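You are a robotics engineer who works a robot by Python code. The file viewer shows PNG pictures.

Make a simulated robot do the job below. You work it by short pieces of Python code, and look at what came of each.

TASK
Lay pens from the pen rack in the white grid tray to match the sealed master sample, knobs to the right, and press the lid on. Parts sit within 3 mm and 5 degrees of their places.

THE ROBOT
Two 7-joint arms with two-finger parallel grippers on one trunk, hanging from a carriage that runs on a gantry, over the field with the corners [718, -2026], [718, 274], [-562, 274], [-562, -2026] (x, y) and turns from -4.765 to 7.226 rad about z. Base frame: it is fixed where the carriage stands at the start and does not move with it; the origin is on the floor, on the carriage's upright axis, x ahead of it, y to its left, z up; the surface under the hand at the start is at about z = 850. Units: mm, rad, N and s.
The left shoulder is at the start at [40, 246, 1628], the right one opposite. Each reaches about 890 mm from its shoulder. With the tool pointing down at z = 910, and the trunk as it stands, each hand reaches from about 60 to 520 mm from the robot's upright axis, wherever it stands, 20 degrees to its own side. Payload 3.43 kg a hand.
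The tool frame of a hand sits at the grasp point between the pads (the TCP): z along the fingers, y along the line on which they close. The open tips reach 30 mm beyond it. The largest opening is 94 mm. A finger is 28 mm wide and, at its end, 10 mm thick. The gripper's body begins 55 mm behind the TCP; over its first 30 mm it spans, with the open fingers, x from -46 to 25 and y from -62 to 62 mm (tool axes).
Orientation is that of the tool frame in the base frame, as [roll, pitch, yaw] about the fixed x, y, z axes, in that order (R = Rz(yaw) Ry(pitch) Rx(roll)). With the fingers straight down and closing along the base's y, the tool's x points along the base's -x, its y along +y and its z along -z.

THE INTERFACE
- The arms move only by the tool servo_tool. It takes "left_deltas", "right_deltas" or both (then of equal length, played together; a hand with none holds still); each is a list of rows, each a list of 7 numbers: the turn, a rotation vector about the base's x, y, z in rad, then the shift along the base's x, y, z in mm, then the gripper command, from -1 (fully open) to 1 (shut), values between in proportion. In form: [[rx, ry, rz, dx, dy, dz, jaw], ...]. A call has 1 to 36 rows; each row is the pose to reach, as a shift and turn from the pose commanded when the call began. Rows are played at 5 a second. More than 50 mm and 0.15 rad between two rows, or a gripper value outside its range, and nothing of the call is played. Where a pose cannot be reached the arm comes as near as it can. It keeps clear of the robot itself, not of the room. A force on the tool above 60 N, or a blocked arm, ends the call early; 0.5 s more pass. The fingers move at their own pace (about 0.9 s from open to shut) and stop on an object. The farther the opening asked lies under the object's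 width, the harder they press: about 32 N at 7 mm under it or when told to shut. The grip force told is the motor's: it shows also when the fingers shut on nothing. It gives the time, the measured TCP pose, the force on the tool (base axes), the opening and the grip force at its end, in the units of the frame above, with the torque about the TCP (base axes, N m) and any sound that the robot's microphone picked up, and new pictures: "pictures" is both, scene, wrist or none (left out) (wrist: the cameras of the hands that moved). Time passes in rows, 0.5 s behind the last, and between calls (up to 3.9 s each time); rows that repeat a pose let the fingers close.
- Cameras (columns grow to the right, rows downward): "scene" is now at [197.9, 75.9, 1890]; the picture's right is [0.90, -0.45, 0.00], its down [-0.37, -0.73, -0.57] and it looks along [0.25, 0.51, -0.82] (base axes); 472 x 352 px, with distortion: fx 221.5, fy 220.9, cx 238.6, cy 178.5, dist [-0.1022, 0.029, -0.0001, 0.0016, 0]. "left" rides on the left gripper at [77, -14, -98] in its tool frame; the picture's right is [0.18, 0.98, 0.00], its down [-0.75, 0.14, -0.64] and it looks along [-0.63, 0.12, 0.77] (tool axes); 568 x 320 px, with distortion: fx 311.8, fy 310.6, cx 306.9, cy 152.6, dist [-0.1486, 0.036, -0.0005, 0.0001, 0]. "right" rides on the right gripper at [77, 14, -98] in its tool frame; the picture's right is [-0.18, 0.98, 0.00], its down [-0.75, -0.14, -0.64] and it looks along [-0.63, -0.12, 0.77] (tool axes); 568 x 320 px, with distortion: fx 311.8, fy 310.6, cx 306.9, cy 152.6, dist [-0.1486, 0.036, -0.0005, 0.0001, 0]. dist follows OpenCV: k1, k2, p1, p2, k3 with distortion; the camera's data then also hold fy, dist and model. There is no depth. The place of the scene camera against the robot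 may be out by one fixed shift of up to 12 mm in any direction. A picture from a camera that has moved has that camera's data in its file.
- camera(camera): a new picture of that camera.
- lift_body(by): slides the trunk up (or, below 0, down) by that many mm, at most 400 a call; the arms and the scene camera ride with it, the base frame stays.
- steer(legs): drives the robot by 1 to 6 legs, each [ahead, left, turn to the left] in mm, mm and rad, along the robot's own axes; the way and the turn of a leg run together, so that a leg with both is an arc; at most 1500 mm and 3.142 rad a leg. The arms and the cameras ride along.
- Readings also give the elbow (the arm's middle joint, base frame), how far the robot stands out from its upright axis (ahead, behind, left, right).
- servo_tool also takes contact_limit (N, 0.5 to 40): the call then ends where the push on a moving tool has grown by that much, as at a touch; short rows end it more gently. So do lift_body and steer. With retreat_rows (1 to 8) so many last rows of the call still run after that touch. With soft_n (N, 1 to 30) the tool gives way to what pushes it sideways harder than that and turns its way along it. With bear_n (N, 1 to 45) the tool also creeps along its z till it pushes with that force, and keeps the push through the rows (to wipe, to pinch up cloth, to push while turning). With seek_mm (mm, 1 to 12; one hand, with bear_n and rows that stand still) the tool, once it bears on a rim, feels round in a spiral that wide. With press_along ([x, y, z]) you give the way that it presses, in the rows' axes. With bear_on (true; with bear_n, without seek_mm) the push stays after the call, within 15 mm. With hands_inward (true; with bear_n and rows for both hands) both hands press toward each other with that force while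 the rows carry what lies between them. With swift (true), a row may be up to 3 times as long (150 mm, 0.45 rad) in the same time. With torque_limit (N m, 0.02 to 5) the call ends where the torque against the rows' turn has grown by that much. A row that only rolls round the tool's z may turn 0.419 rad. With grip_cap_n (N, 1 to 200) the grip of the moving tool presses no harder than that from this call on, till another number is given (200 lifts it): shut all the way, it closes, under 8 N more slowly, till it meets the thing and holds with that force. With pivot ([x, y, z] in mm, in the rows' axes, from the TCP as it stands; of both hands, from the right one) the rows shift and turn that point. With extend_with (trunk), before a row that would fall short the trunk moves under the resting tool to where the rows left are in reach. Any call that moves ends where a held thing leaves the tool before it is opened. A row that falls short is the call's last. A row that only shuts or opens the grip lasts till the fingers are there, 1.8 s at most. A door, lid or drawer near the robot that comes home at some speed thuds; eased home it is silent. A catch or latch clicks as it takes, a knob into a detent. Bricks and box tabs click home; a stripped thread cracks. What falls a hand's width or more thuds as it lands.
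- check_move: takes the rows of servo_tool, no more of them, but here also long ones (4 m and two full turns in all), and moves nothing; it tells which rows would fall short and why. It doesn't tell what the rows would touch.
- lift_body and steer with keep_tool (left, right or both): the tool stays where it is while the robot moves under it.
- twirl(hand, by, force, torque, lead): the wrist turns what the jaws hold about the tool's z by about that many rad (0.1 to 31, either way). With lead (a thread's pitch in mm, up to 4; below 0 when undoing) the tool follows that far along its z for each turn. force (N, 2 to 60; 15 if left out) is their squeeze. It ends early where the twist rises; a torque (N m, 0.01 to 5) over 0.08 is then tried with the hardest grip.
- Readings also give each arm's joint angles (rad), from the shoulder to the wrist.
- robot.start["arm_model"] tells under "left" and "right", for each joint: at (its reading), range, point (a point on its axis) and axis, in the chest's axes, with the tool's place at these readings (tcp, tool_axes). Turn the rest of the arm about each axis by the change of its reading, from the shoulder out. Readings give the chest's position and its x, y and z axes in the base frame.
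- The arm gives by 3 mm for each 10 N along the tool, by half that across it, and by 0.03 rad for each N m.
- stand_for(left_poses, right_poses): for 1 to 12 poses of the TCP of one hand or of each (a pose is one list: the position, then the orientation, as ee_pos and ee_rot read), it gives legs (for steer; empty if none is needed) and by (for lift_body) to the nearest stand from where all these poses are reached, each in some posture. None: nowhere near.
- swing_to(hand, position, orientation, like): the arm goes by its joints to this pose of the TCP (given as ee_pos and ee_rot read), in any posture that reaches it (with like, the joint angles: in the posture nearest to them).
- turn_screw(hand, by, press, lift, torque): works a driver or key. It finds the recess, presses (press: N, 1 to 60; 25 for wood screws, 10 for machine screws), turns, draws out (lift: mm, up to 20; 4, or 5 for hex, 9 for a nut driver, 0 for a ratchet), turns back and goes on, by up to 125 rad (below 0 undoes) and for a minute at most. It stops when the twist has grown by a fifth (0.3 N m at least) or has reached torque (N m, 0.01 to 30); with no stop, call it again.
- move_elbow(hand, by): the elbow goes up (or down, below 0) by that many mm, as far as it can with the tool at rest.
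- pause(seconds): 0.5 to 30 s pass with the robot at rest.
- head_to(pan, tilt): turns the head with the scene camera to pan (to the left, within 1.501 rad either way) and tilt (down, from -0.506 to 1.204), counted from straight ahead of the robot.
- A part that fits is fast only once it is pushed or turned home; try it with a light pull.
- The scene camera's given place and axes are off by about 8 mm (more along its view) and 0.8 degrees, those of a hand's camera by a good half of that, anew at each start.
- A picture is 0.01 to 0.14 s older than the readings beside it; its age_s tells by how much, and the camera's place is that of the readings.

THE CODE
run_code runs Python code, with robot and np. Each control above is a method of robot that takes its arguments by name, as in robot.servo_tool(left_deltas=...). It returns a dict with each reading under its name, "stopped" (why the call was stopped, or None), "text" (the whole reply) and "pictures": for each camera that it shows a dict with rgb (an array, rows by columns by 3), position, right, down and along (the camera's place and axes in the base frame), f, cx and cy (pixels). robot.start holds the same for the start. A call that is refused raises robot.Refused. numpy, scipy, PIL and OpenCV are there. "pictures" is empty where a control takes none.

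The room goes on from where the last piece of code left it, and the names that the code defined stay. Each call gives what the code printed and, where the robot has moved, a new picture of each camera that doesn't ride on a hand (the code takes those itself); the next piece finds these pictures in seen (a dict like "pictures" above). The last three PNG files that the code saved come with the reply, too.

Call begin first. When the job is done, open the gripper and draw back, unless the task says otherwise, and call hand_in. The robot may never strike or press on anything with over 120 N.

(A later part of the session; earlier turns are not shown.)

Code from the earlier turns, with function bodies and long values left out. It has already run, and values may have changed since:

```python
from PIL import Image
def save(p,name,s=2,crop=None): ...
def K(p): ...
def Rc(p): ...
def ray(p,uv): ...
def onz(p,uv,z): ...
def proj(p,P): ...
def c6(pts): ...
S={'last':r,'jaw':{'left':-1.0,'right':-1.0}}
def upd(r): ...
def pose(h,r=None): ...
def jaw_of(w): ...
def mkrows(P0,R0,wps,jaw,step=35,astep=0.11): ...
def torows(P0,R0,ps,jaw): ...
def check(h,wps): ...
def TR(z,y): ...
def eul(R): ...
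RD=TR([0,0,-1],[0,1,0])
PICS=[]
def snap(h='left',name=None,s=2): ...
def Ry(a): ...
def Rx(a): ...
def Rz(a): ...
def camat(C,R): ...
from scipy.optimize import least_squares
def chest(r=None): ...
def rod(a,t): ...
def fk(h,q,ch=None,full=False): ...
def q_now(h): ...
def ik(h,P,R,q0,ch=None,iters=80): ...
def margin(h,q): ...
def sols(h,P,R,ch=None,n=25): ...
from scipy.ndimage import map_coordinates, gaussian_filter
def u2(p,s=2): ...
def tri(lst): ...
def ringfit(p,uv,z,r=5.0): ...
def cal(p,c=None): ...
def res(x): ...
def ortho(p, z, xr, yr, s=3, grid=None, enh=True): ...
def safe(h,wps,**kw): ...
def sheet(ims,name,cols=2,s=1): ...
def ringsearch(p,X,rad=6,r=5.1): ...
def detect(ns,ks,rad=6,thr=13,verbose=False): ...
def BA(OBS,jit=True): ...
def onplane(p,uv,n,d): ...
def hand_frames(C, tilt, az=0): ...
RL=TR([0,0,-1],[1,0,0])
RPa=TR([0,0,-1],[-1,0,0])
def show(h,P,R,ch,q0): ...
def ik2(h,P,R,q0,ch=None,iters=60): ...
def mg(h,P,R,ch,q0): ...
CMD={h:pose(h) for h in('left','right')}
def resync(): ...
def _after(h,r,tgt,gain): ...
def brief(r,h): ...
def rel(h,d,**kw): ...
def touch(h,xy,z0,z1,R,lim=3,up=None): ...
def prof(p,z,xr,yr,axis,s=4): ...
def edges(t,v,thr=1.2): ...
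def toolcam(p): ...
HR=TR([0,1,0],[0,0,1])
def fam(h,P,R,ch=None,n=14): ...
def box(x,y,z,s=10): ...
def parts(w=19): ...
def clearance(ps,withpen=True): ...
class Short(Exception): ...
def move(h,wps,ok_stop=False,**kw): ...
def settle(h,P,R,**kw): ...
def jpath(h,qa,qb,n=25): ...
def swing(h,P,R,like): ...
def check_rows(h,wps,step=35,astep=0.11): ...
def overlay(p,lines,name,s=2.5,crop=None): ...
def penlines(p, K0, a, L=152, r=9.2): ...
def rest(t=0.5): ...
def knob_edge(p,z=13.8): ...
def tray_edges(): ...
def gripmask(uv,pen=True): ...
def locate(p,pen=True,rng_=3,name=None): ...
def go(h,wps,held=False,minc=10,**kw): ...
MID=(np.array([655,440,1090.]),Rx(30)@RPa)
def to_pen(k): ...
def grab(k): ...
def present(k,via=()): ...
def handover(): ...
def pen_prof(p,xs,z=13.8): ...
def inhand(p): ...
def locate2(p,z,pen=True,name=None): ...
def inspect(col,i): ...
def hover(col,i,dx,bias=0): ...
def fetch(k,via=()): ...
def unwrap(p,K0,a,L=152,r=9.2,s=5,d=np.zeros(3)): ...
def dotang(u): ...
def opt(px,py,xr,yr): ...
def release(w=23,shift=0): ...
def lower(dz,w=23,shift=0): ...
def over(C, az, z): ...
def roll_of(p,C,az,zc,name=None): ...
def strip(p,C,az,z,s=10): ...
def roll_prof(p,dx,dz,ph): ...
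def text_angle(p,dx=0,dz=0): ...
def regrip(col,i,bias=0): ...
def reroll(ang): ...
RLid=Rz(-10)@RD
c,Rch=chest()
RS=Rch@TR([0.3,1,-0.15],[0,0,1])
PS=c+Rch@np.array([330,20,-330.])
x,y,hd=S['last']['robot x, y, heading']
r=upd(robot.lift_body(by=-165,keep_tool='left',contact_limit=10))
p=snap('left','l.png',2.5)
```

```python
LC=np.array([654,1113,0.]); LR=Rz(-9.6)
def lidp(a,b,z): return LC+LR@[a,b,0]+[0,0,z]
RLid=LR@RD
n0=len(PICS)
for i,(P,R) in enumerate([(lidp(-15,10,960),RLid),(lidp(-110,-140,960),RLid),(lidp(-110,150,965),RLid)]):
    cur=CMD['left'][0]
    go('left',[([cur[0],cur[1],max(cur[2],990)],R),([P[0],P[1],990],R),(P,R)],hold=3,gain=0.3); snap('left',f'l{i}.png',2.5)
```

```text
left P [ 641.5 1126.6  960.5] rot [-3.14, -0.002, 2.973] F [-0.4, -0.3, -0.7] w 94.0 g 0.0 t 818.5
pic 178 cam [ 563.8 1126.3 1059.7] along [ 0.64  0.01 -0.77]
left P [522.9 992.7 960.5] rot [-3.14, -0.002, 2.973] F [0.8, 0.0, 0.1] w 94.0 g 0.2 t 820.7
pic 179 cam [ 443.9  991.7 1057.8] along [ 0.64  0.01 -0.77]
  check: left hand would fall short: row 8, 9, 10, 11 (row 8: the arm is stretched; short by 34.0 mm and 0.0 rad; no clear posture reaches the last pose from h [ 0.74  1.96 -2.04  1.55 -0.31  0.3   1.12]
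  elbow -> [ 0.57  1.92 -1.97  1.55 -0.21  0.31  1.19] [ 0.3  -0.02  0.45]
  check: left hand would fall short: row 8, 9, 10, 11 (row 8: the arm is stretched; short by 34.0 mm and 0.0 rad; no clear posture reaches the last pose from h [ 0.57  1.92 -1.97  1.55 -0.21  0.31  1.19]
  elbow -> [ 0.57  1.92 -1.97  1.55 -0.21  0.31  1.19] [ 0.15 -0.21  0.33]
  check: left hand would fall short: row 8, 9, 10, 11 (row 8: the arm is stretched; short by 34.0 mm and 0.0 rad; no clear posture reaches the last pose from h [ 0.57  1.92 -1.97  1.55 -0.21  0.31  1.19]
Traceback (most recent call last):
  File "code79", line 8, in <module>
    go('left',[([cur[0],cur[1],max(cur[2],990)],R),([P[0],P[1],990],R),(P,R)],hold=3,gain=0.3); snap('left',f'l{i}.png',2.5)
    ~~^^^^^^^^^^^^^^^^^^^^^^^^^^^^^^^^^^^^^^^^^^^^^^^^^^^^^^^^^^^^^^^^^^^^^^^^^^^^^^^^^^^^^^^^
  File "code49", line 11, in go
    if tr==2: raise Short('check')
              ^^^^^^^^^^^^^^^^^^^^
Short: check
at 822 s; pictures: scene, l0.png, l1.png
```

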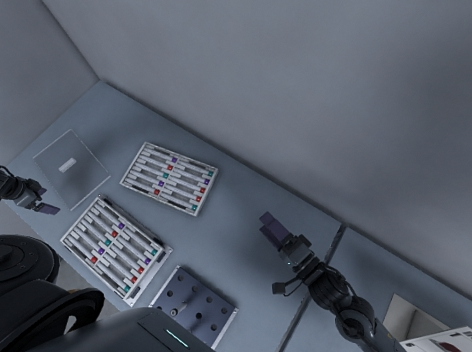

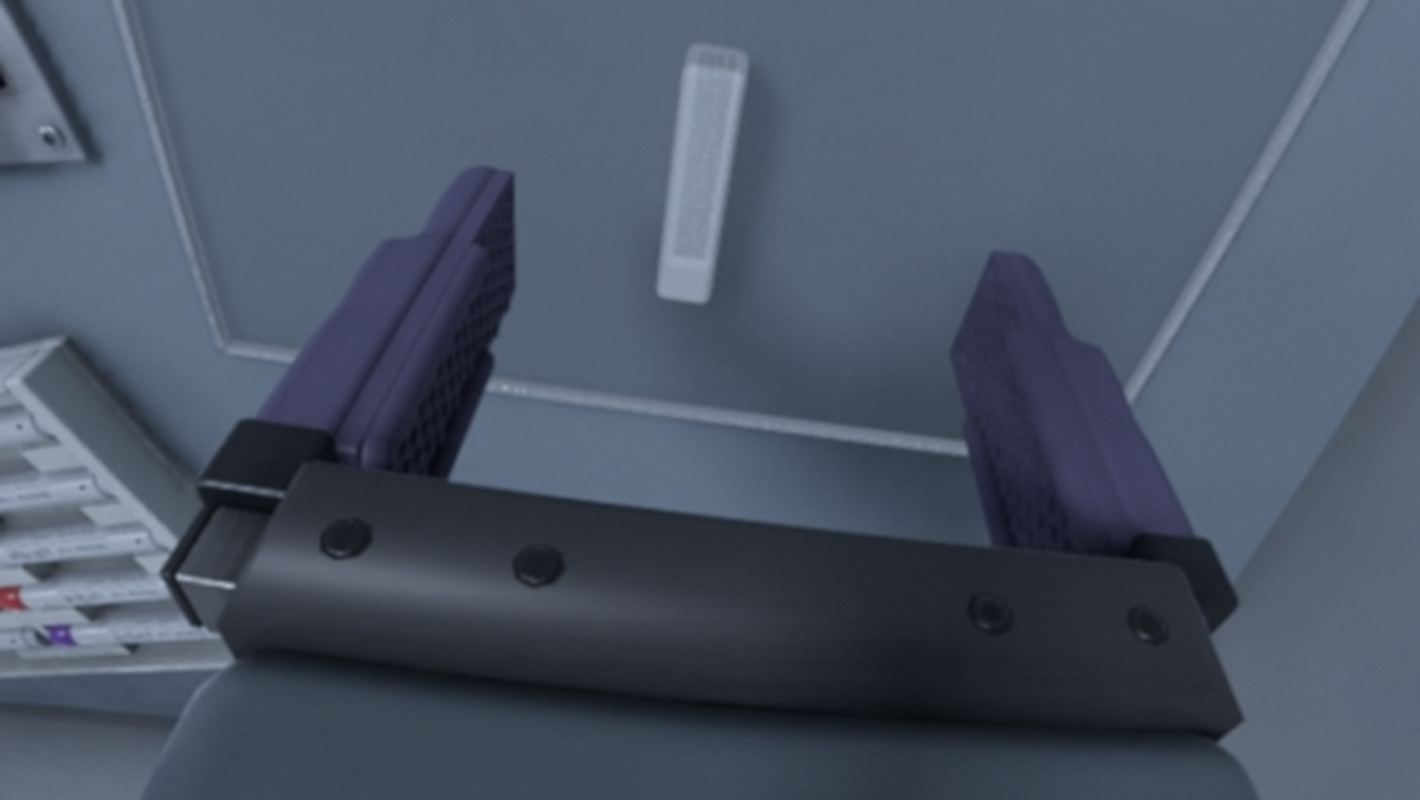

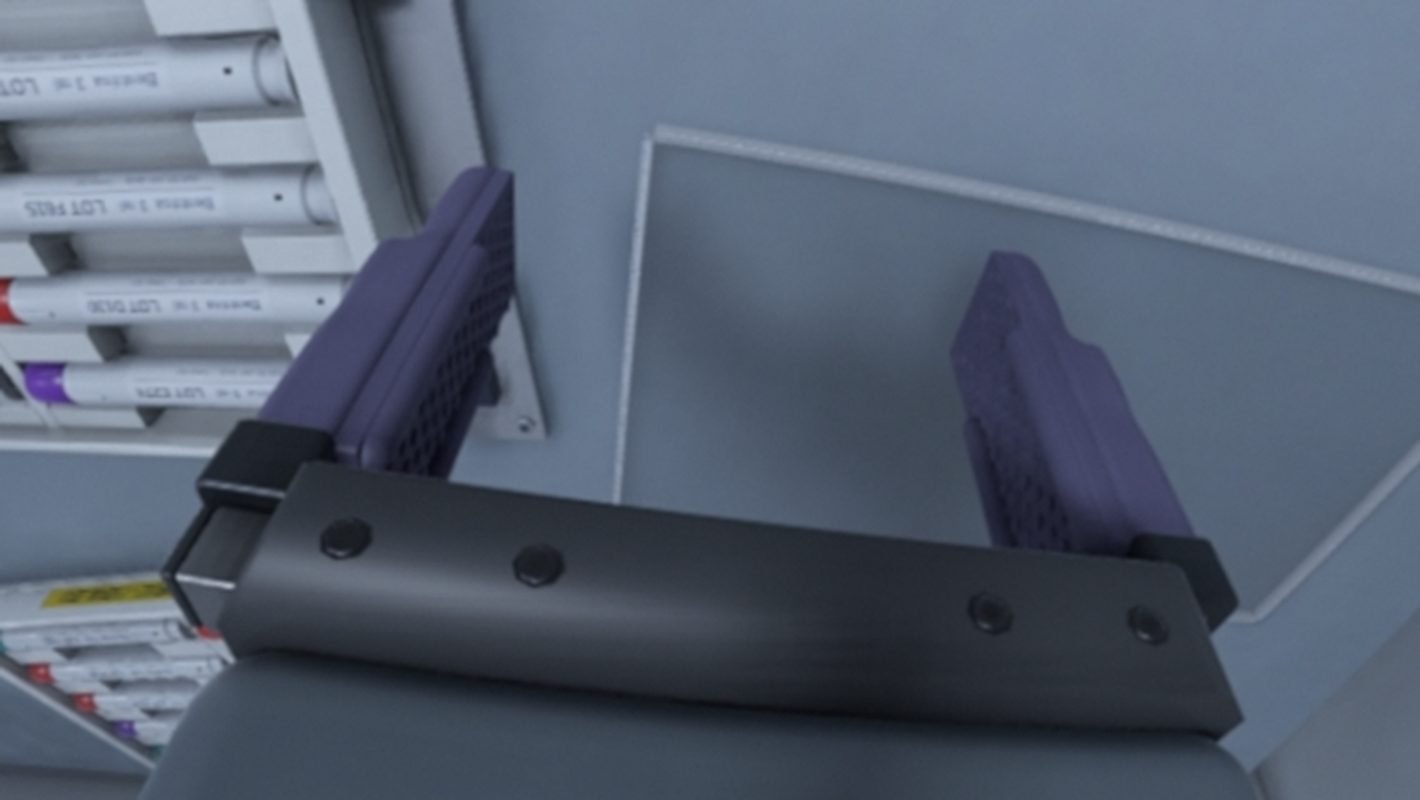

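```python
ims=[]
for P,R in [(lidp(-100,40,1040),RLid),(lidp(0,-60,1000),Rz(50)@RLid),(lidp(0,-40,985),Rz(-75)@RLid),(lidp(20,0,990),Ry(15)@RLid)]:
    cur=CMD['left'][0]; wp=[([cur[0],cur[1],max(cur[2],1000)],CMD['left'][1]),(P,R)]
    t=check_rows('left',wp)
    if 'every' not in t: print(t); continue
    move('left',wp,hold=3,gain=0.3); ims.append(snap('left')['rgb']); print(q_now('left'))
sheet(ims,'h.png',s=1.25)
```

```text
left P [ 561.3 1167.2 1038.8] rot [-3.14, -0.002, 2.973] F [0.0, 1.0, -0.2] w 94.0 g 0.1 t 824.3
pic 180 cam [ 483.5 1166.3 1138.4] along [ 0.64  0.01 -0.77]
[ 0.34  1.65 -1.63  0.68 -0.47  0.92  1.  ]
left P [ 644.2 1053.2 1002.8] rot [3.139, 0.001, -2.436] F [0.2, -0.3, -0.2] w 94.0 g 0.1 t 826.8
pic 181 cam [ 594.3  993.3 1100.3] along [ 0.4   0.5  -0.77]
[ 0.68  1.81 -1.61  1.29 -0.7   0.41  1.93]
left P [ 647.7 1074.8  985.1] rot [3.14, 0.004, 1.661] F [-0.9, 0.7, 0.6] w 94.0 g 0.0 t 831.7
pic 182 cam [ 624.8 1150.3 1082. ] along [ 0.18 -0.62 -0.76]
[ 0.2   1.74 -1.33  1.17 -0.52  0.53 -0.15]
left P [ 674.8 1110.   989.8] rot [-3.093, -0.256, 2.967] F [0.6, -0.3, 0.0] w 94.0 g 0.0 t 835.3
pic 183 cam [ 623.  1108.8 1104.2] along [ 0.42  0.01 -0.91]
[ 0.99  1.21 -2.03  0.28 -1.18  0.68  0.63]
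at 835 s; pictures: scene, h.png
```

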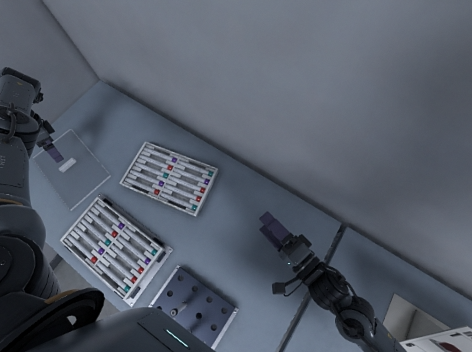

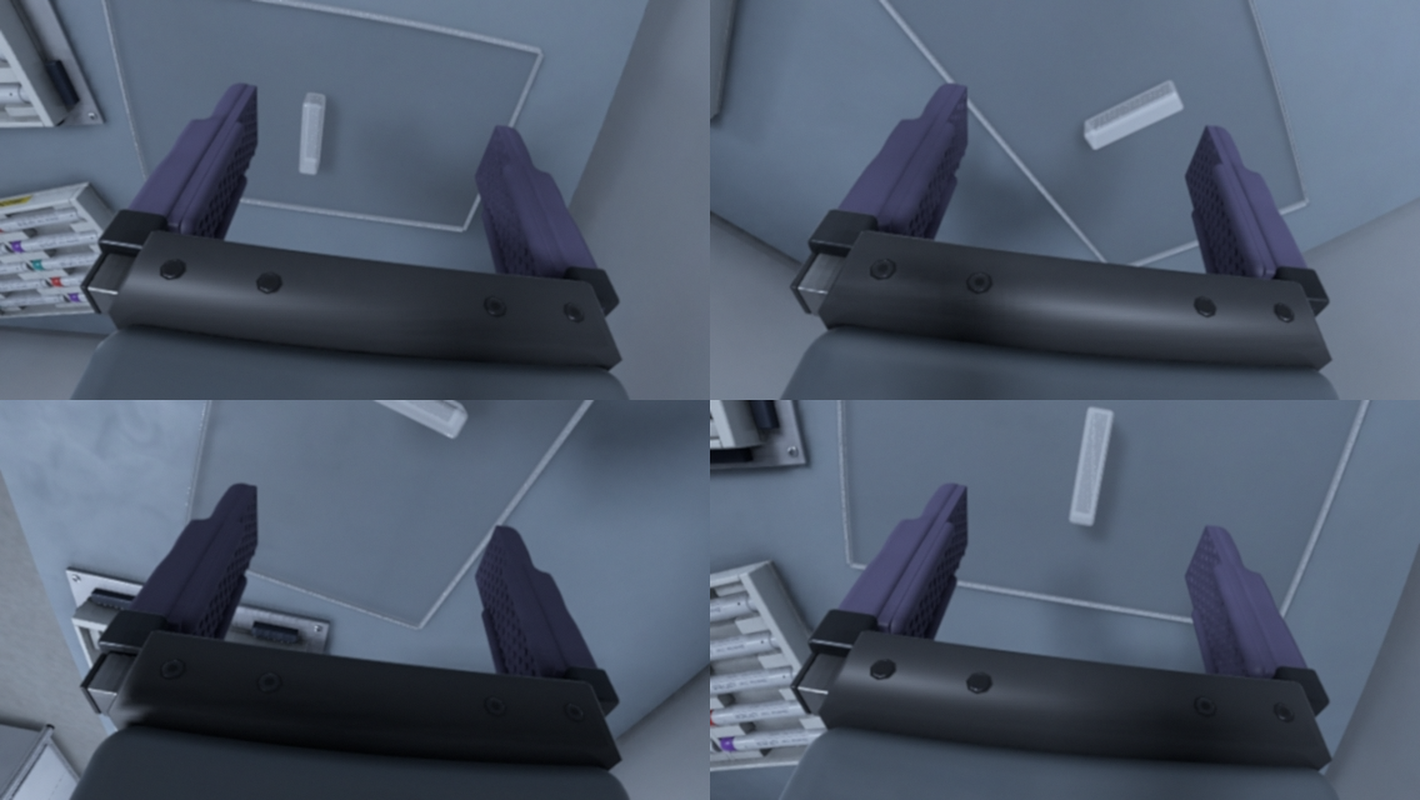

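```python
from scipy.ndimage import gaussian_filter1d as g1
from PIL import ImageDraw
def leftmask(uv):
    m=Image.new('L',(1420,800),1); D=ImageDraw.Draw(m)
    D.polygon([(150,600),(185,470),(235,405),(370,225),(405,225),(455,155),(528,155),(528,320),(465,475),(990,530),(940,350),(980,238),(1040,240),(1080,325),(1115,335),(1215,525),(1420,560),(1420,800),(0,800)],fill=0)
    m=np.asarray(m); u=np.round(uv*2.5).astype(int); ok=(u[:,0]>5)&(u[:,0]<1414)&(u[:,1]>5)&(u[:,1]<795)
    out=np.zeros(len(uv),bool); out[ok]=m[u[ok,1],u[ok,0]]>0; return out
BANDS=[]
for n in range(177,184):
    p=PICS[n]; cp=cal(p); g=p['rgb'].astype(float).mean(2)
    for side,(ax,sg) in enumerate([(0,-1),(0,1),(1,-1),(1,1)]):
        H=(99,170); ts=np.arange(-H[1-ax]+20,H[1-ax]-15,20)
        for t in ts:
            us=np.arange(-13,13.01,0.2); T=np.arange(-6,6.1,1.5)+t
            A=np.zeros((len(T),len(us),2)); A[...,ax]=sg*H[ax]+us[None,:]; A[...,1-ax]=T[:,None]
            P=np.c_[A.reshape(-1,2),np.zeros(A.size//2)]@LR.T+LC+[0,0,853]
            if ((P-cp['position'])@cp['along']).min()<60: continue
            uv=proj(cp,P)
            if not leftmask(uv).all(): continue
            v=map_coordinates(g,uv[:,::-1].T,order=3).reshape(len(T),-1).mean(0); v=g1(v,1)
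            i=v.argmax(); b0,b1=v[:12].mean(),v[-12:].mean()
            if v[i]-max(b0,b1)<10 or i<15 or i>len(us)-15 or abs(b0-b1)>25: continue
            lo=i
            while lo>0 and v[lo]>(v[i]+b0)/2: lo-=1
            hi=i
            while hi<len(v)-1 and v[hi]>(v[i]+b1)/2: hi+=1
            pts=[]
            for u in(us[lo]+.1,us[hi]-.1):
                a=np.zeros(3);a[ax]=sg*H[ax]+u;a[1-ax]=t; pts.append(LR@a+LC+[0,0,853])
            BANDS.append((n,ax,sg,pts[0],pts[1],cp['position']))
print(len(BANDS))
ns=list(range(177,184))
def res(x):
    cx,cy,yaw,W,L,t,zb,zt=x[:8]; J=x[8:].reshape(-1,3); R=Rz(yaw); r=[]
    for n,ax,sg,A,B,C in BANDS:
        j=J[n-177]; c=R.T@(C+j-[cx,cy,0]); w=sg*(W,L)[ax]
        for Pt,s in((A,-1),(B,1)):
            d=R.T@(Pt-C)
            hit=lambda z: c[ax]+d[ax]*(z-c[2])/d[2]
            e=[hit(z)-(w+s*t/2) for z in(zb,zt)]
            r.append(min(e) if s>0 else max(e))
    return np.r_[np.array(r)/0.5,J.ravel()/0.8,(zb-850)/1.5]
o=least_squares(res,np.r_[654,1113,-9.6,99,170,2,850,857,np.zeros(21)],loss='soft_l1')
print(o.x[:8],np.sqrt(np.diag(np.linalg.inv(o.jac.T@o.jac)))[:8],np.std(o.fun[:-22])*.5); print(o.x[8:].reshape(-1,3))
LIDFIT=o.x.copy()
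for n,z in((178,870),(183,870),(181,870)): ortho(cal(PICS[n]),z,(600,710),(1070,1160),5,10).save(f'o{n}.png')
A=np.concatenate([np.asarray(Image.open(f'o{n}.png')) for n in(178,183,181)],1); save(A,'o.png',1)
import os
for n in(178,183,181): os.remove(f'o{n}.png')
```

```text
118
[ 651.27 1111.41   -9.75  100.87  167.58    1.91  854.94  858.9 ] [0.53 0.4  0.05 0.35 0.59 0.24 1.04 1.03] 0.5570087252419614
[[-0.38  0.52 -0.12]
 [ 0.42 -1.11 -0.67]
 [-0.09  0.35  1.94]
 [-0.23  0.01 -0.72]
 [ 0.12 -0.38 -0.31]
 [ 0.16  0.01  0.16]
 [ 0.01  0.22  0.15]]
at 835 s; pictures: o.png
```

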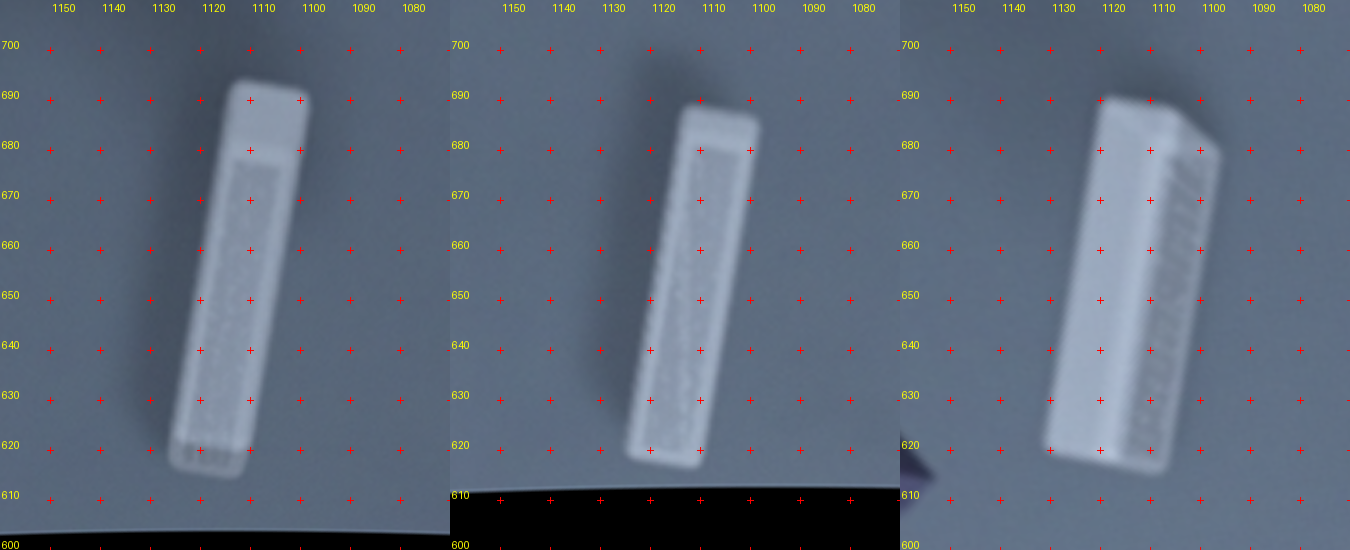

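```python
for n in(0,1,2,3,4,18,27,29,45,55,65,85,127,137):
    p=PICS[n]; cp=cal(p); out=[]
    for nm,xr,yr,ax in(('x-',(420,450),(655,675),'x'),('x+',(615,645),(655,675),'x'),('x-',(420,450),(790,810),'x'),('x+',(615,645),(790,810),'x'),('y-',(500,520),(545,575),'y'),('y+',(500,520),(870,900),'y')):
        P=np.array([[x,y,884.8] for x in xr for y in yr])
        if ((P-cp['position'])@cp['along']).min()>60 and leftmask(proj(cp,P)).all(): out.append((nm,edges(*prof(p,884.8,xr,yr,ax),thr=2.5)))
    print(n,cp['position'].round(),out)
go('left',[(lidp(0,-60,960),RLid)],jaw=1,hold=4,quiet=True)
LC=np.array([651.3,1111.4,0]); LR=Rz(-9.75); RLid=LR@RD
print('lid',touch('left',lidp(0,-60,0)[:2],905,875,RLid,lim=2.5))
move('left',[(lidp(0,-60,935),RLid)],quiet=True)
print('handle',touch('left',lidp(0,0,0)[:2],930,900,RLid,lim=2.5))
print('table',touch('left',lidp(-130,-60,0)[:2],925,870,RLid,lim=2.5))
```

```text
0 [ 328.  545. 1269.] [('x-', [(444.8, -2.8), (439.2, 9.4), (434.0, -2.9), (427.8, -3.7)]), ('x+', [(633.0, 3.9)]), ('x-', [(445.2, -3.4), (439.8, 7.8), (434.8, -2.9), (428.5, -5.3)]), ('y-', [(566.5, 3.7), (557.2, -6.0)]), ('y+', [(890.2, 5.0), (880.2, -3.9)])]
1 [ 403.  706. 1146.] [('x+', [(631.0, 3.9)]), ('x+', [(631.0, 4.7)]), ('y-', [(568.8, 3.5), (559.2, -4.8), (552.0, -3.5)]), ('y+', [(890.5, 7.6), (881.0, -6.1), (875.8, 2.8)])]
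2 [ 345.  725. 1181.] [('x+', [(633.0, 3.8)]), ('x-', [(444.2, -4.6), (439.5, 10.2), (434.8, -3.4), (427.8, -6.5)]), ('x+', [(633.2, 4.0)]), ('y-', [(566.5, 3.1), (557.0, -3.9), (550.2, -2.8)])]
3 [ 447.  581. 1167.] [('x+', [(633.0, 5.3)]), ('y+', [(889.5, 3.8), (879.5, -3.3)])]
4 [ 540.  514. 1147.] [('x-', [(439.2, 6.6), (434.8, -6.0)])]
18 [ 529.  916. 1167.] [('x+', [(636.8, 2.6), (632.0, 7.1)]), ('x-', [(445.8, 5.6), (439.0, 9.8), (429.5, -11.2)]), ('x+', [(632.0, 11.5), (627.0, -2.7)])]
27 [ 529.  972. 1145.] []
29 [ 529.  802. 1117.] [('y-', [(573.0, -3.3), (565.2, 6.6), (556.0, -6.0)])]
45 [ 531.  792. 1106.] [('y-', [(574.5, -2.9), (568.0, 7.8), (558.5, -6.6)])]
55 [ 530.  954. 1107.] []
65 [ 550.  791. 1106.] [('x-', [(449.2, 3.8), (439.5, 8.9), (434.8, -8.0)]), ('y-', [(574.2, -2.9), (566.8, 7.4), (557.5, -6.2)])]
85 [ 513.  953. 1109.] []
127 [ 513.  791. 1105.] [('y-', [(573.8, -4.8), (566.5, 9.5), (557.0, -5.9)])]
137 [ 496.  954. 1106.] []
left P [ 641.5 1052.4  889.7] rot [-3.14, -0.001, 2.975] F [0.7, -0.6, -1.0] w 0.0 g 18.4 t 841.9
    ["stopped in row 12 (left hand): the force on the tool changed by as much as was asked; the commanded pose now lies on the row's line, as far along as the tool got"]
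Traceback (most recent call last):
  File "code82", line 10, in <module>
    print('lid',touch('left',lidp(0,-60,0)[:2],905,875,RLid,lim=2.5))
                ~~~~~^^^^^^^^^^^^^^^^^^^^^^^^^^^^^^^^^^^^^^^^^^^^^^^
  File "code27", line 5, in touch
    r=move(h,[([*xy,z1],R)],step=1.5,contact_limit=lim,quiet=True)
  File "code38", line 6, in move
    if 'out of reach' in r['text'] or (r['stopped'] and not ok_stop): raise Short(r['stopped'] or 'short')
                                                                      ^^^^^^^^^^^^^^^^^^^^^^^^^^^^^^^^^^^^
Short: stopped in row 12 (left hand): the force on the tool changed by as much as was asked; the commanded pose now lies on the row's line, as far along as the tool got
at 842 s; pictures: scene
```

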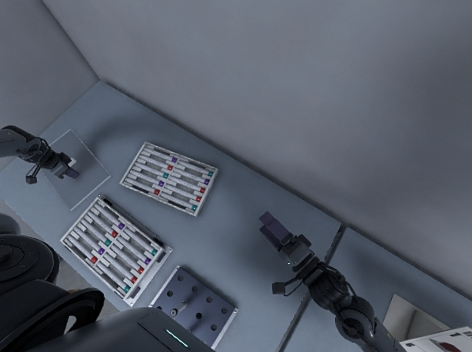

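```python
def touch(h,xy,z0,z1,R,lim=3):
    move(h,[([*CMD[h][0][:2],max(z0+10,CMD[h][0][2])],R)],quiet=True,hold=0,gain=0)
    move(h,[([*xy,z0+10],R),([*xy,z0],R)],quiet=True,gain=0.3)
    r=move(h,[([*xy,z1],R)],step=1.5,contact_limit=lim,quiet=True,ok_stop=True)
    if r['stopped']: r=rel(h,[0,0,-0.7],hold=3,gain=0)
    z=pose(h)[0][2]
    move(h,[([*xy,z0],R)],quiet=True,gain=0.3)
    return z
r=rel('left',[0,0,-0.7],hold=3,gain=0)
print('handle',touch('left',lidp(0,0,0)[:2],928,900,RLid,lim=2.5))
print('table',touch('left',lidp(-130,-60,0)[:2],920,870,RLid,lim=2.5))
```

```text
left P [ 641.6 1052.3  889.7] rot [-3.14, -0.001, 2.975] F [-0.4, -0.9, 3.3] w 0.0 g 18.4 t 842.7
left P [ 650.3 1111.5  910.8] rot [3.139, 0.0, 2.968] F [-0.6, -0.2, 0.6] w 0.0 g 17.9 t 848.0
    ["stopped in row 13 (left hand): the force on the tool changed by as much as was asked; the commanded pose now lies on the row's line, as far along as the tool got"]
left P [ 650.3 1111.6  910.8] rot [3.139, 0.0, 2.968] F [0.7, -0.5, 3.4] w 0.0 g 17.8 t 848.8
handle 910.8
left P [ 512.5 1074.7  880.8] rot [3.14, 0.001, 2.97] F [0.2, -0.4, 0.8] w 0.0 g 18.3 t 858.1
    ["stopped in row 29 (left hand): the force on the tool changed by as much as was asked; the commanded pose now lies on the row's line, as far along as the tool got"]
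left P [ 512.4 1074.6  880.8] rot [3.14, 0.001, 2.97] F [0.1, 0.5, 0.8] w 0.0 g 17.7 t 859.0
table 880.8
at 860 s; pictures: scene
```

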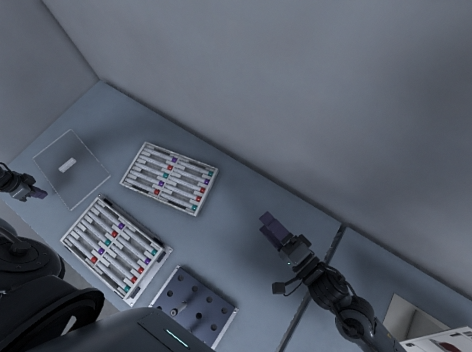

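```python
move('left',[(lidp(-130,-60,945),RLid),(lidp(0,0,945),RLid)],jaw=jaw_of(40),hold=3,gain=0.3)
move('left',[(lidp(0,0,920),RLid)],hold=3,gain=0.2)
move('left',[(lidp(0,0,893),RLid)],step=5,contact_limit=4,hold=3,gain=0.2)
pa=snap('left','l0.png',2.5)
r=rel('left',[0,0,0],jaw=1,hold=5,gain=0); print(r['left_ft_torque'])
pb=snap('left','l1.png',2.5)
```

```text
left P [ 651.3 1112.1  945.4] rot [-3.137, -0.004, 2.975] F [0.3, 0.1, 0.1] w 40.2 g 0.0 t 861.8
left P [ 650.7 1109.8  921.5] rot [-3.137, -0.004, 2.975] F [-0.1, 0.5, -0.3] w 40.2 g 0.2 t 862.8
left P [ 652.1 1112.2  892.9] rot [3.14, 0.003, 2.973] F [0.0, 0.1, 1.1] w 40.2 g 0.1 t 864.7
pic 184 cam [ 573.9 1111.1  990.3] along [ 0.64  0.01 -0.76]
left P [ 651.5 1111.2  891.8] rot [3.14, 0.003, 2.973] F [-0.9, 0.5, 0.5] w 15.4 g 32.5 t 866.7
[-0.06, 0.08, 0.01]
pic 185 cam [ 574.1 1111.1  990.5] along [ 0.65  0.01 -0.76]
at 867 s; pictures: scene, l0.png, l1.png
```

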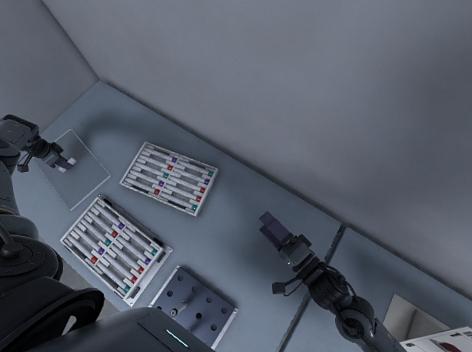

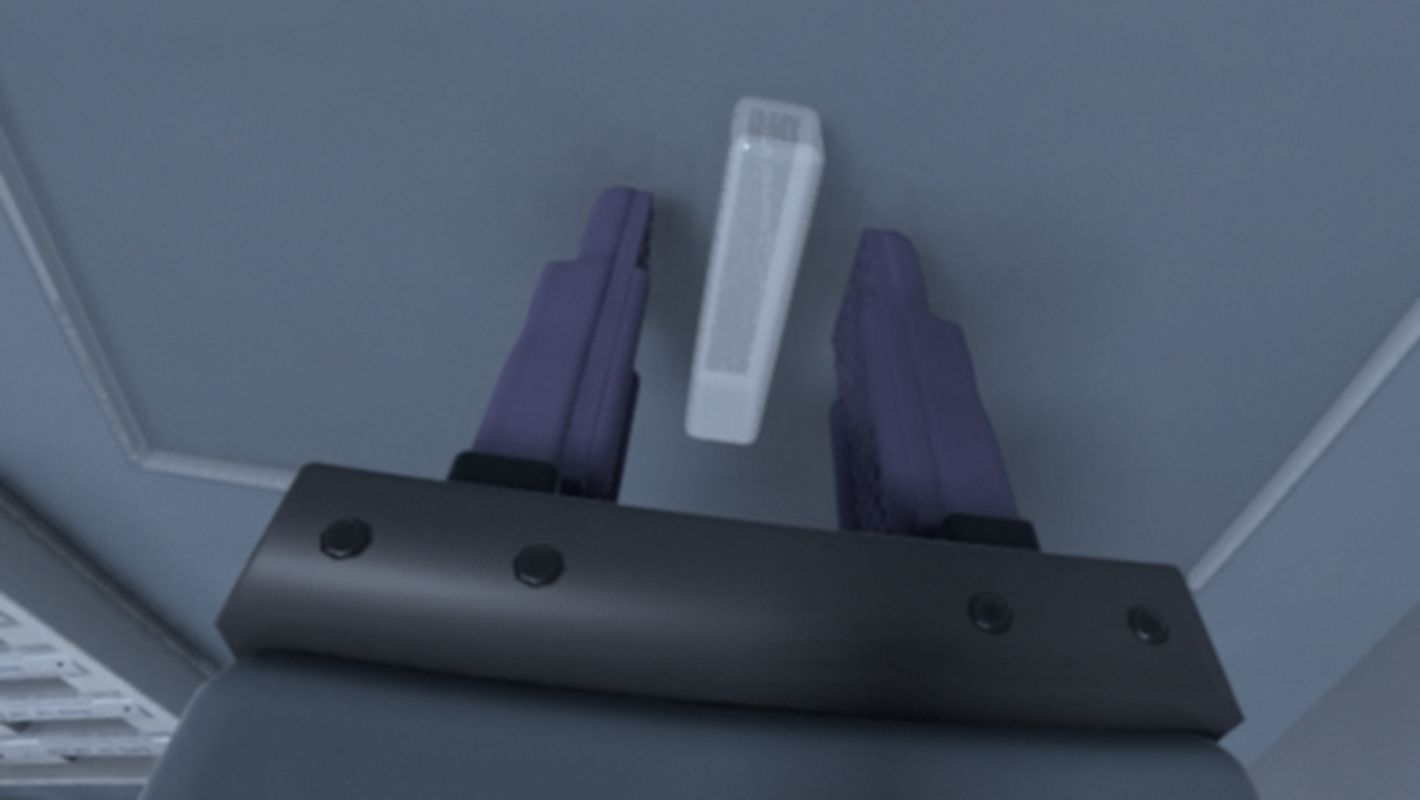

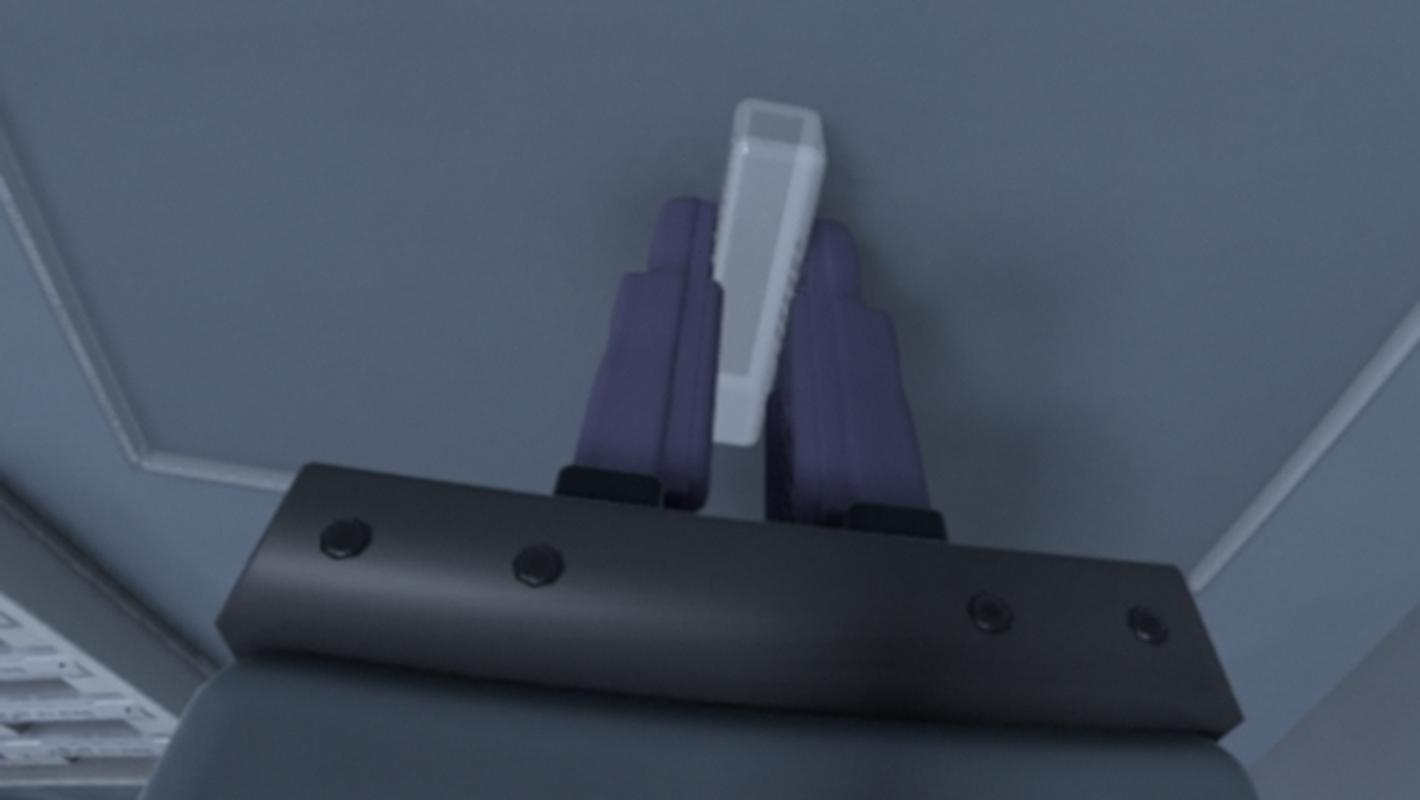

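```python
r=rel('left',[0,0,15],step=3,contact_limit=10); print(r['left_ft_torque'])
r=rel('left',[0,0,75],step=12); print(r['left_ft_torque'])
pc=snap('left','l0.png',2.5)
r=go('left',[([580,930,1040],RD)],step=20,astep=0.05,hold=3); print(q_now('left'))
pd=snap('left','l1.png',2.5)
```

```text
left P [ 651.2 1110.5  906.4] rot [3.14, 0.003, 2.973] F [-0.7, -0.2, -1.7] w 15.4 g 32.1 t 868.3
[-0.01, -0.01, 0.01]
left P [ 651.  1111.7  982.1] rot [3.14, 0.003, 2.973] F [0.1, -0.6, -1.9] w 15.4 g 31.8 t 870.3
[0.0, 0.02, -0.01]
pic 186 cam [ 573.9 1110.1 1078.7] along [ 0.64  0.01 -0.76]
left P [ 579.5  929.5 1038.2] rot [-3.133, -0.001, 3.14] F [-0.2, 0.4, -2.1] w 15.4 g 32.3 t 873.1
[ 0.63  2.16 -1.7   1.91 -0.53  0.19  1.37]
pic 187 cam [ 502.4  916.1 1137.7] along [ 0.63  0.11 -0.77]
at 873 s; pictures: scene, l0.png, l1.png
```

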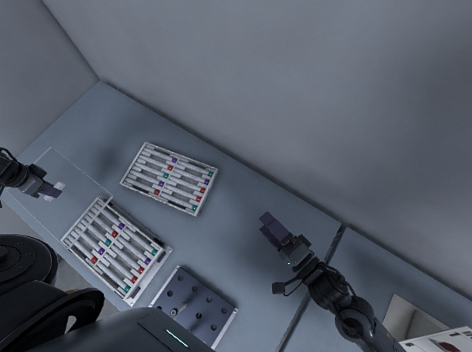

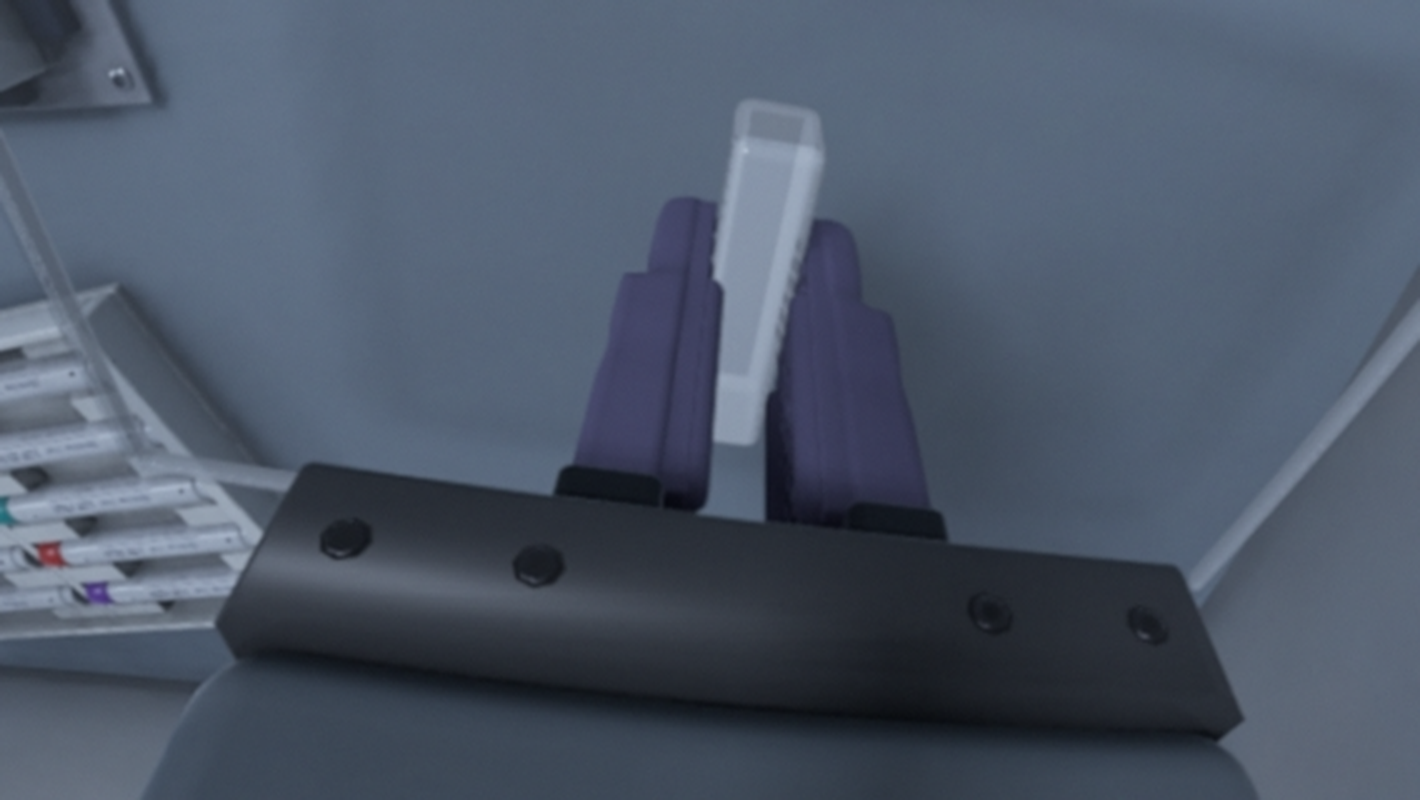

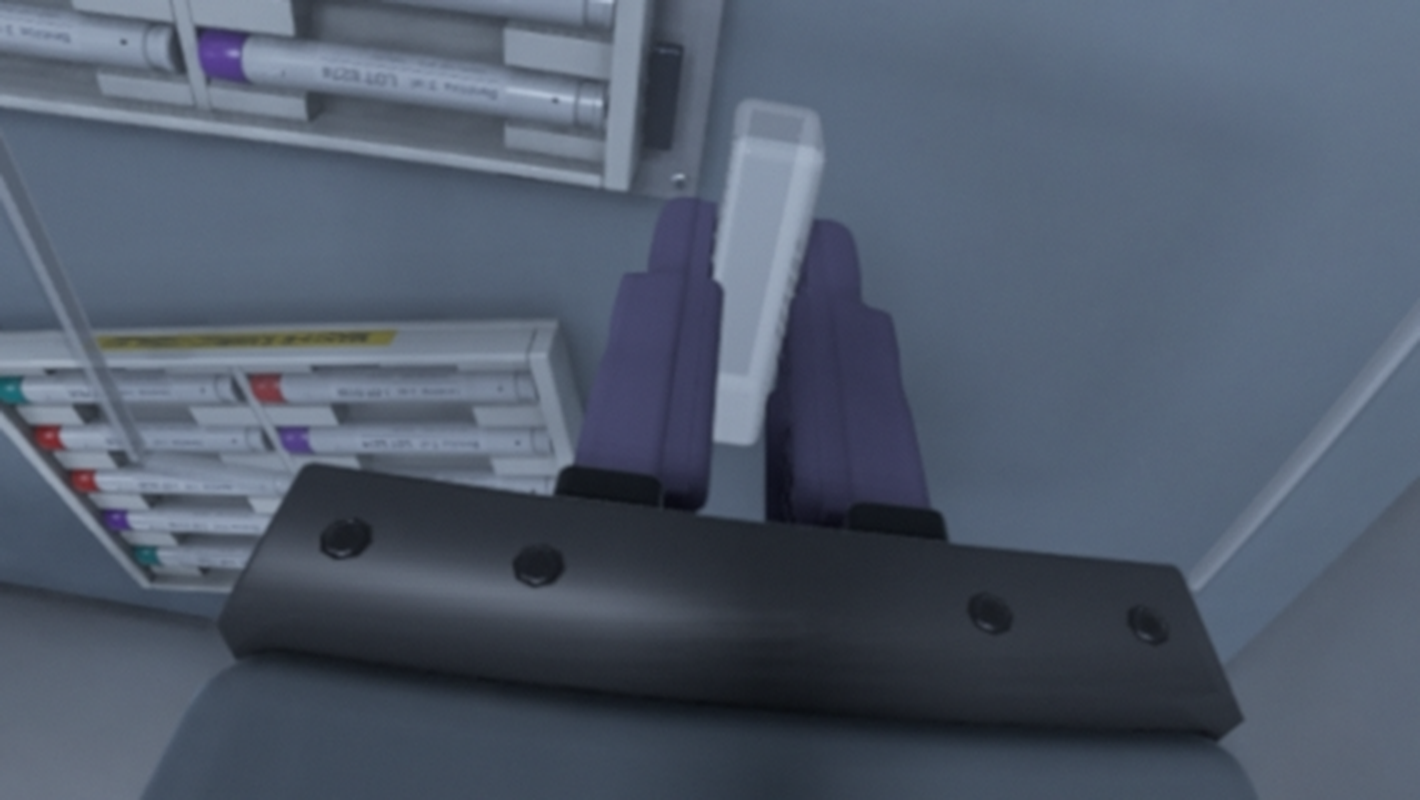

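```python
r=upd(robot.lift_body(by=165,keep_tool='left')); print(r['chest position'],r['stopped']); brief(r,'left')
r=upd(robot.steer(legs=[[-218,-2,0],[0,0,0.36]],keep_tool='left')); print(r['robot x, y, heading'],r['stopped']); brief(r,'left'); brief(r,'right'); resync()
print(q_now('left'),q_now('right'))
TC=np.array([533.5,723.7])
print(check_rows('left',[([*TC,1000],RD),([*TC,915],RD)]))
r=upd(robot.head_to(pan=0.7,tilt=1.2))
```

```text
[521.1, 271.0, 1576.3] None
left P [ 577.8  929.4 1038.5] rot [-3.139, -0.005, 3.14] F [0.3, -0.1, -1.5] w 15.4 g 31.7 t 876.2
[306.1, 269.4, 0.368] None
left P [ 576.2  930.6 1039.1] rot [-3.14, 0.0, -3.138] F [0.3, -0.6, -2.9] w 15.4 g 31.7 t 884.3
right P [ 603.2  406.3 1247.5] rot [1.713, -0.002, -3.063] F [-0.3, 0.1, -0.1] w 94.1 g 0.0 t 884.3
[ 1.12  0.86 -1.77  0.88 -0.97  0.1   1.28] [ 0.47  0.89 -1.37  2.14  0.02  0.04  2.21]
every row is in reach
at 885 s; pictures: scene
```

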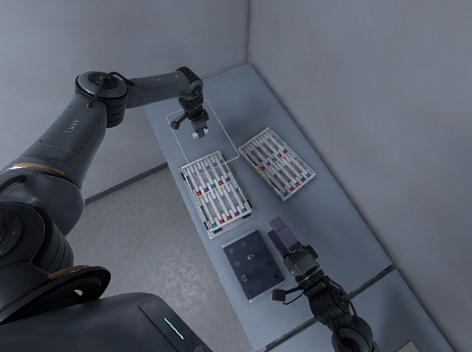

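```python
go('left',[([*TC,1030],RD)],step=20,hold=3,gain=0.4)
move('left',[([*TC,980],RD)],step=15,hold=3,gain=0.3)
move('left',[([*TC,945],RD)],step=8,contact_limit=4,hold=3,gain=0.2); print(q_now('left'))
pl=snap('left','l.png',2.5)
go('right',[([640,430,1150],HR),MID]); 
go('right',[([650,470,1000],RPa)],hold=3); print(q_now('right'))
pr=snap('right','r.png',2.5)
```

```text
left P [ 531.3  722.  1030.6] rot [-3.14, 0.0, -3.138] F [0.0, -0.8, -1.7] w 15.4 g 31.4 t 888.3
left P [534.  723.5 978.8] rot [-3.14, -0.002, 3.135] F [-0.9, 0.2, -1.3] w 15.4 g 32.1 t 889.8
left P [533.8 723.9 945. ] rot [-3.14, -0.002, 3.135] F [0.9, 0.5, -2.1] w 15.4 g 32.1 t 892.0
[ 0.88  0.84 -1.76  1.38 -0.78 -0.31  1.65]
pic 188 cam [ 457.1  709.3 1043.7] along [ 0.63  0.11 -0.77]
right P [ 656.7  438.3 1087.7] rot [-3.138, 0.525, -1.568] F [0.0, -0.1, 0.4] w 94.1 g 0.1 t 896.7
right P [649.7 469.9 999.9] rot [3.139, 0.002, -1.567] F [0.5, -0.6, -0.4] w 94.1 g 0.1 t 898.4
[ 1.04 -0.1  -1.87  1.03 -1.09 -0.33  1.5 ]
pic 189 cam [ 634.9  392.4 1098.3] along [ 0.11  0.63 -0.76]
at 898 s; pictures: scene, l.png, r.png
```

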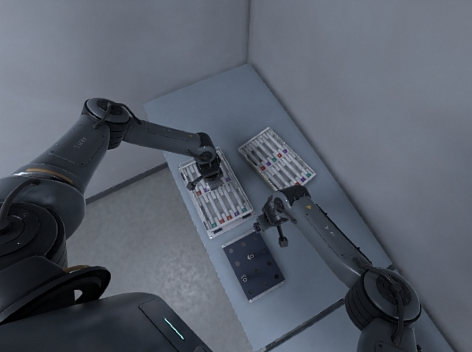

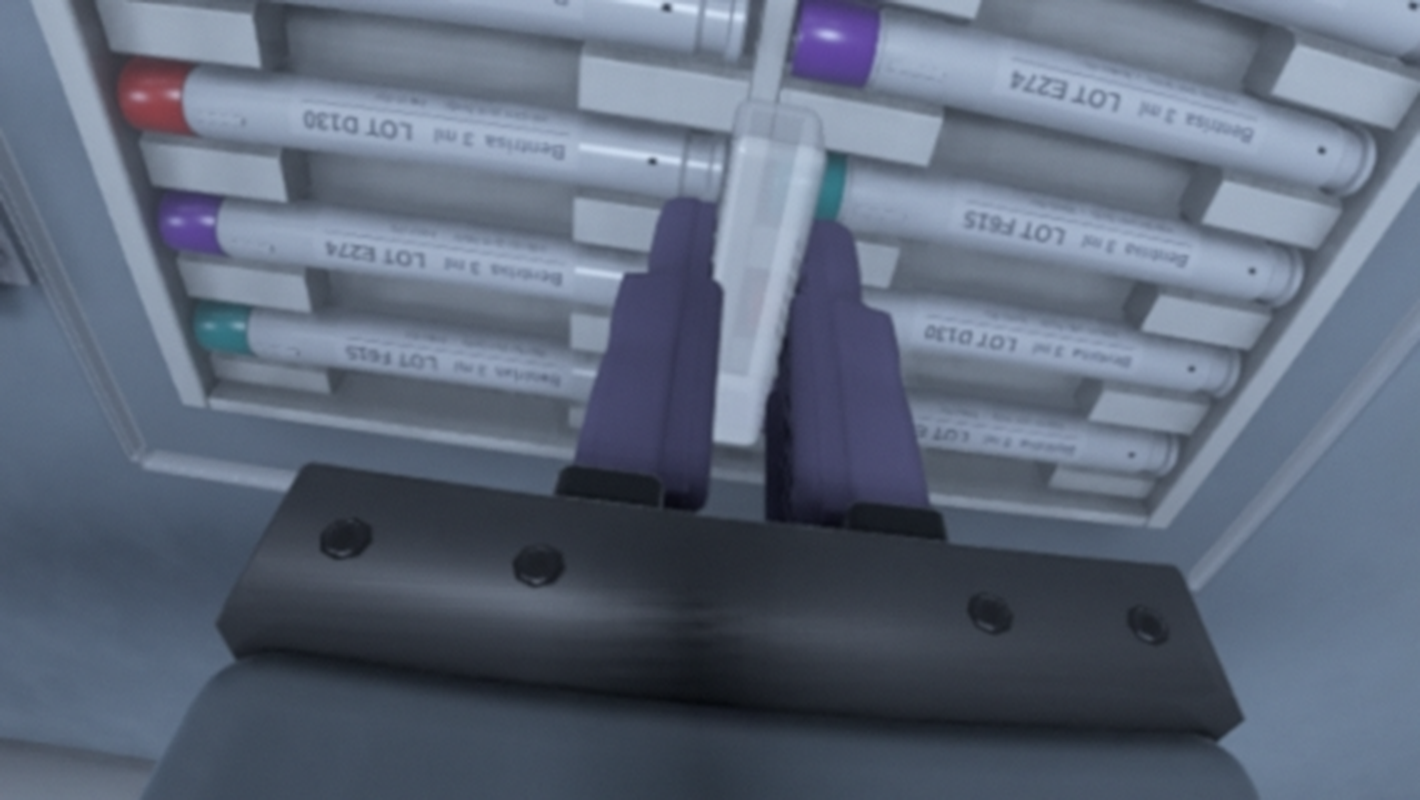

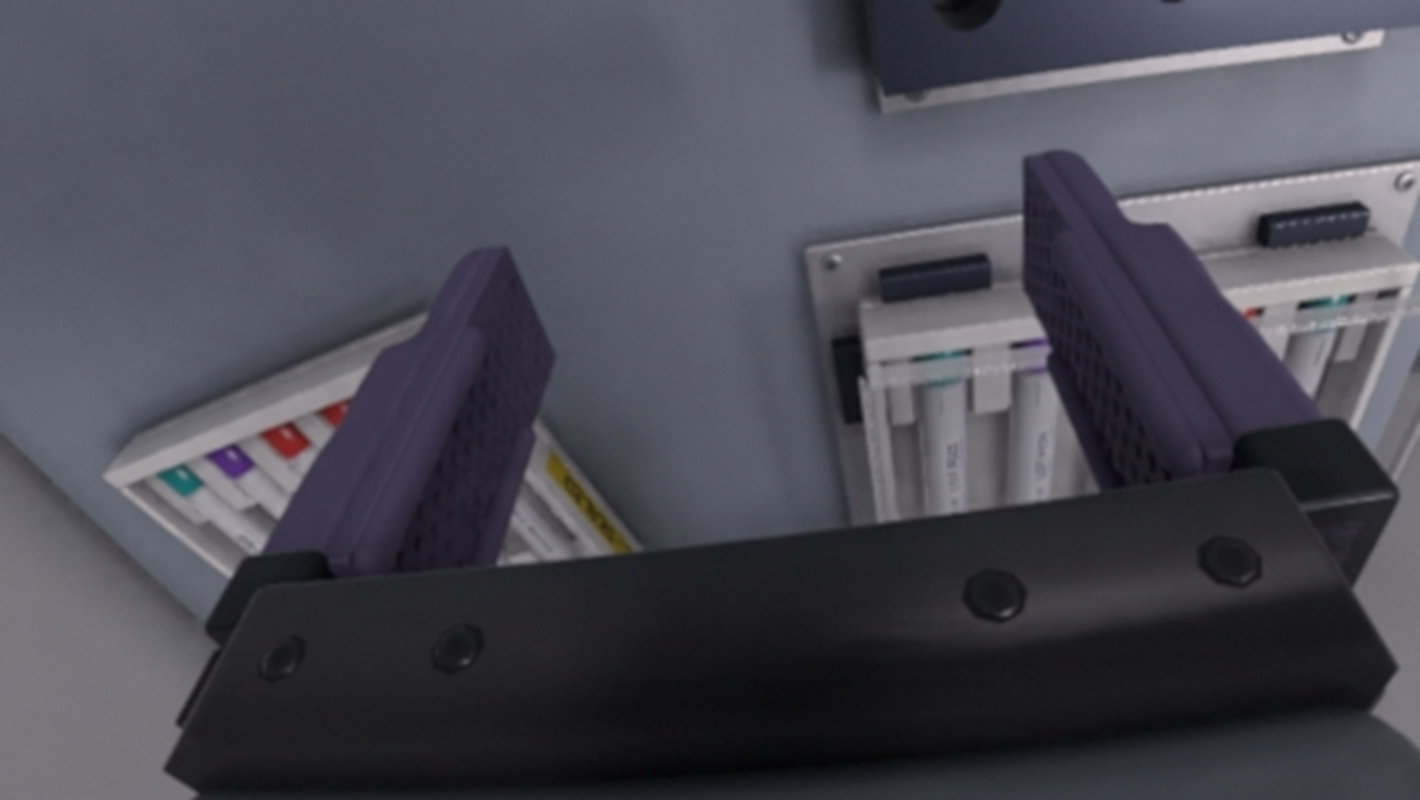

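```python
move('left',[([*TC,933],RD)],step=3,contact_limit=3,hold=3,gain=0.15)
Rv=Rx(35)@RPa
wp=[([648,490,980],Rv),([648,505,940],Rv)]
print(clearance(mkrows(*CMD['right'],wp,1,12,0.05),False))
go('right',wp,hold=3,step=20,minc=5); print(q_now('right'))
pr=snap('right'); save(pr['rgb'][::-1,::-1],'r.png',2.5)
pl=snap('left','l.png',2.5)
```

```text
left P [533.4 724.  933.8] rot [-3.141, -0.002, -3.14] F [-0.1, -0.3, -1.2] w 15.4 g 31.8 t 900.2
{'fing': 15, 'body': 43, 'cam': 46}
right P [647.2 505.4 940.2] rot [3.139, 0.611, -1.571] F [0.2, -0.1, 1.0] w 94.1 g 0.0 t 902.7
[ 0.85  0.12 -1.96  1.1  -0.22 -0.22  1.12]
pic 190 cam [633.4 386.  977.2] along [ 0.12  0.96 -0.27]
pic 191 cam [ 457.3  711.3 1032.3] along [ 0.63  0.12 -0.77]
at 903 s; pictures: scene, r.png, l.png
```

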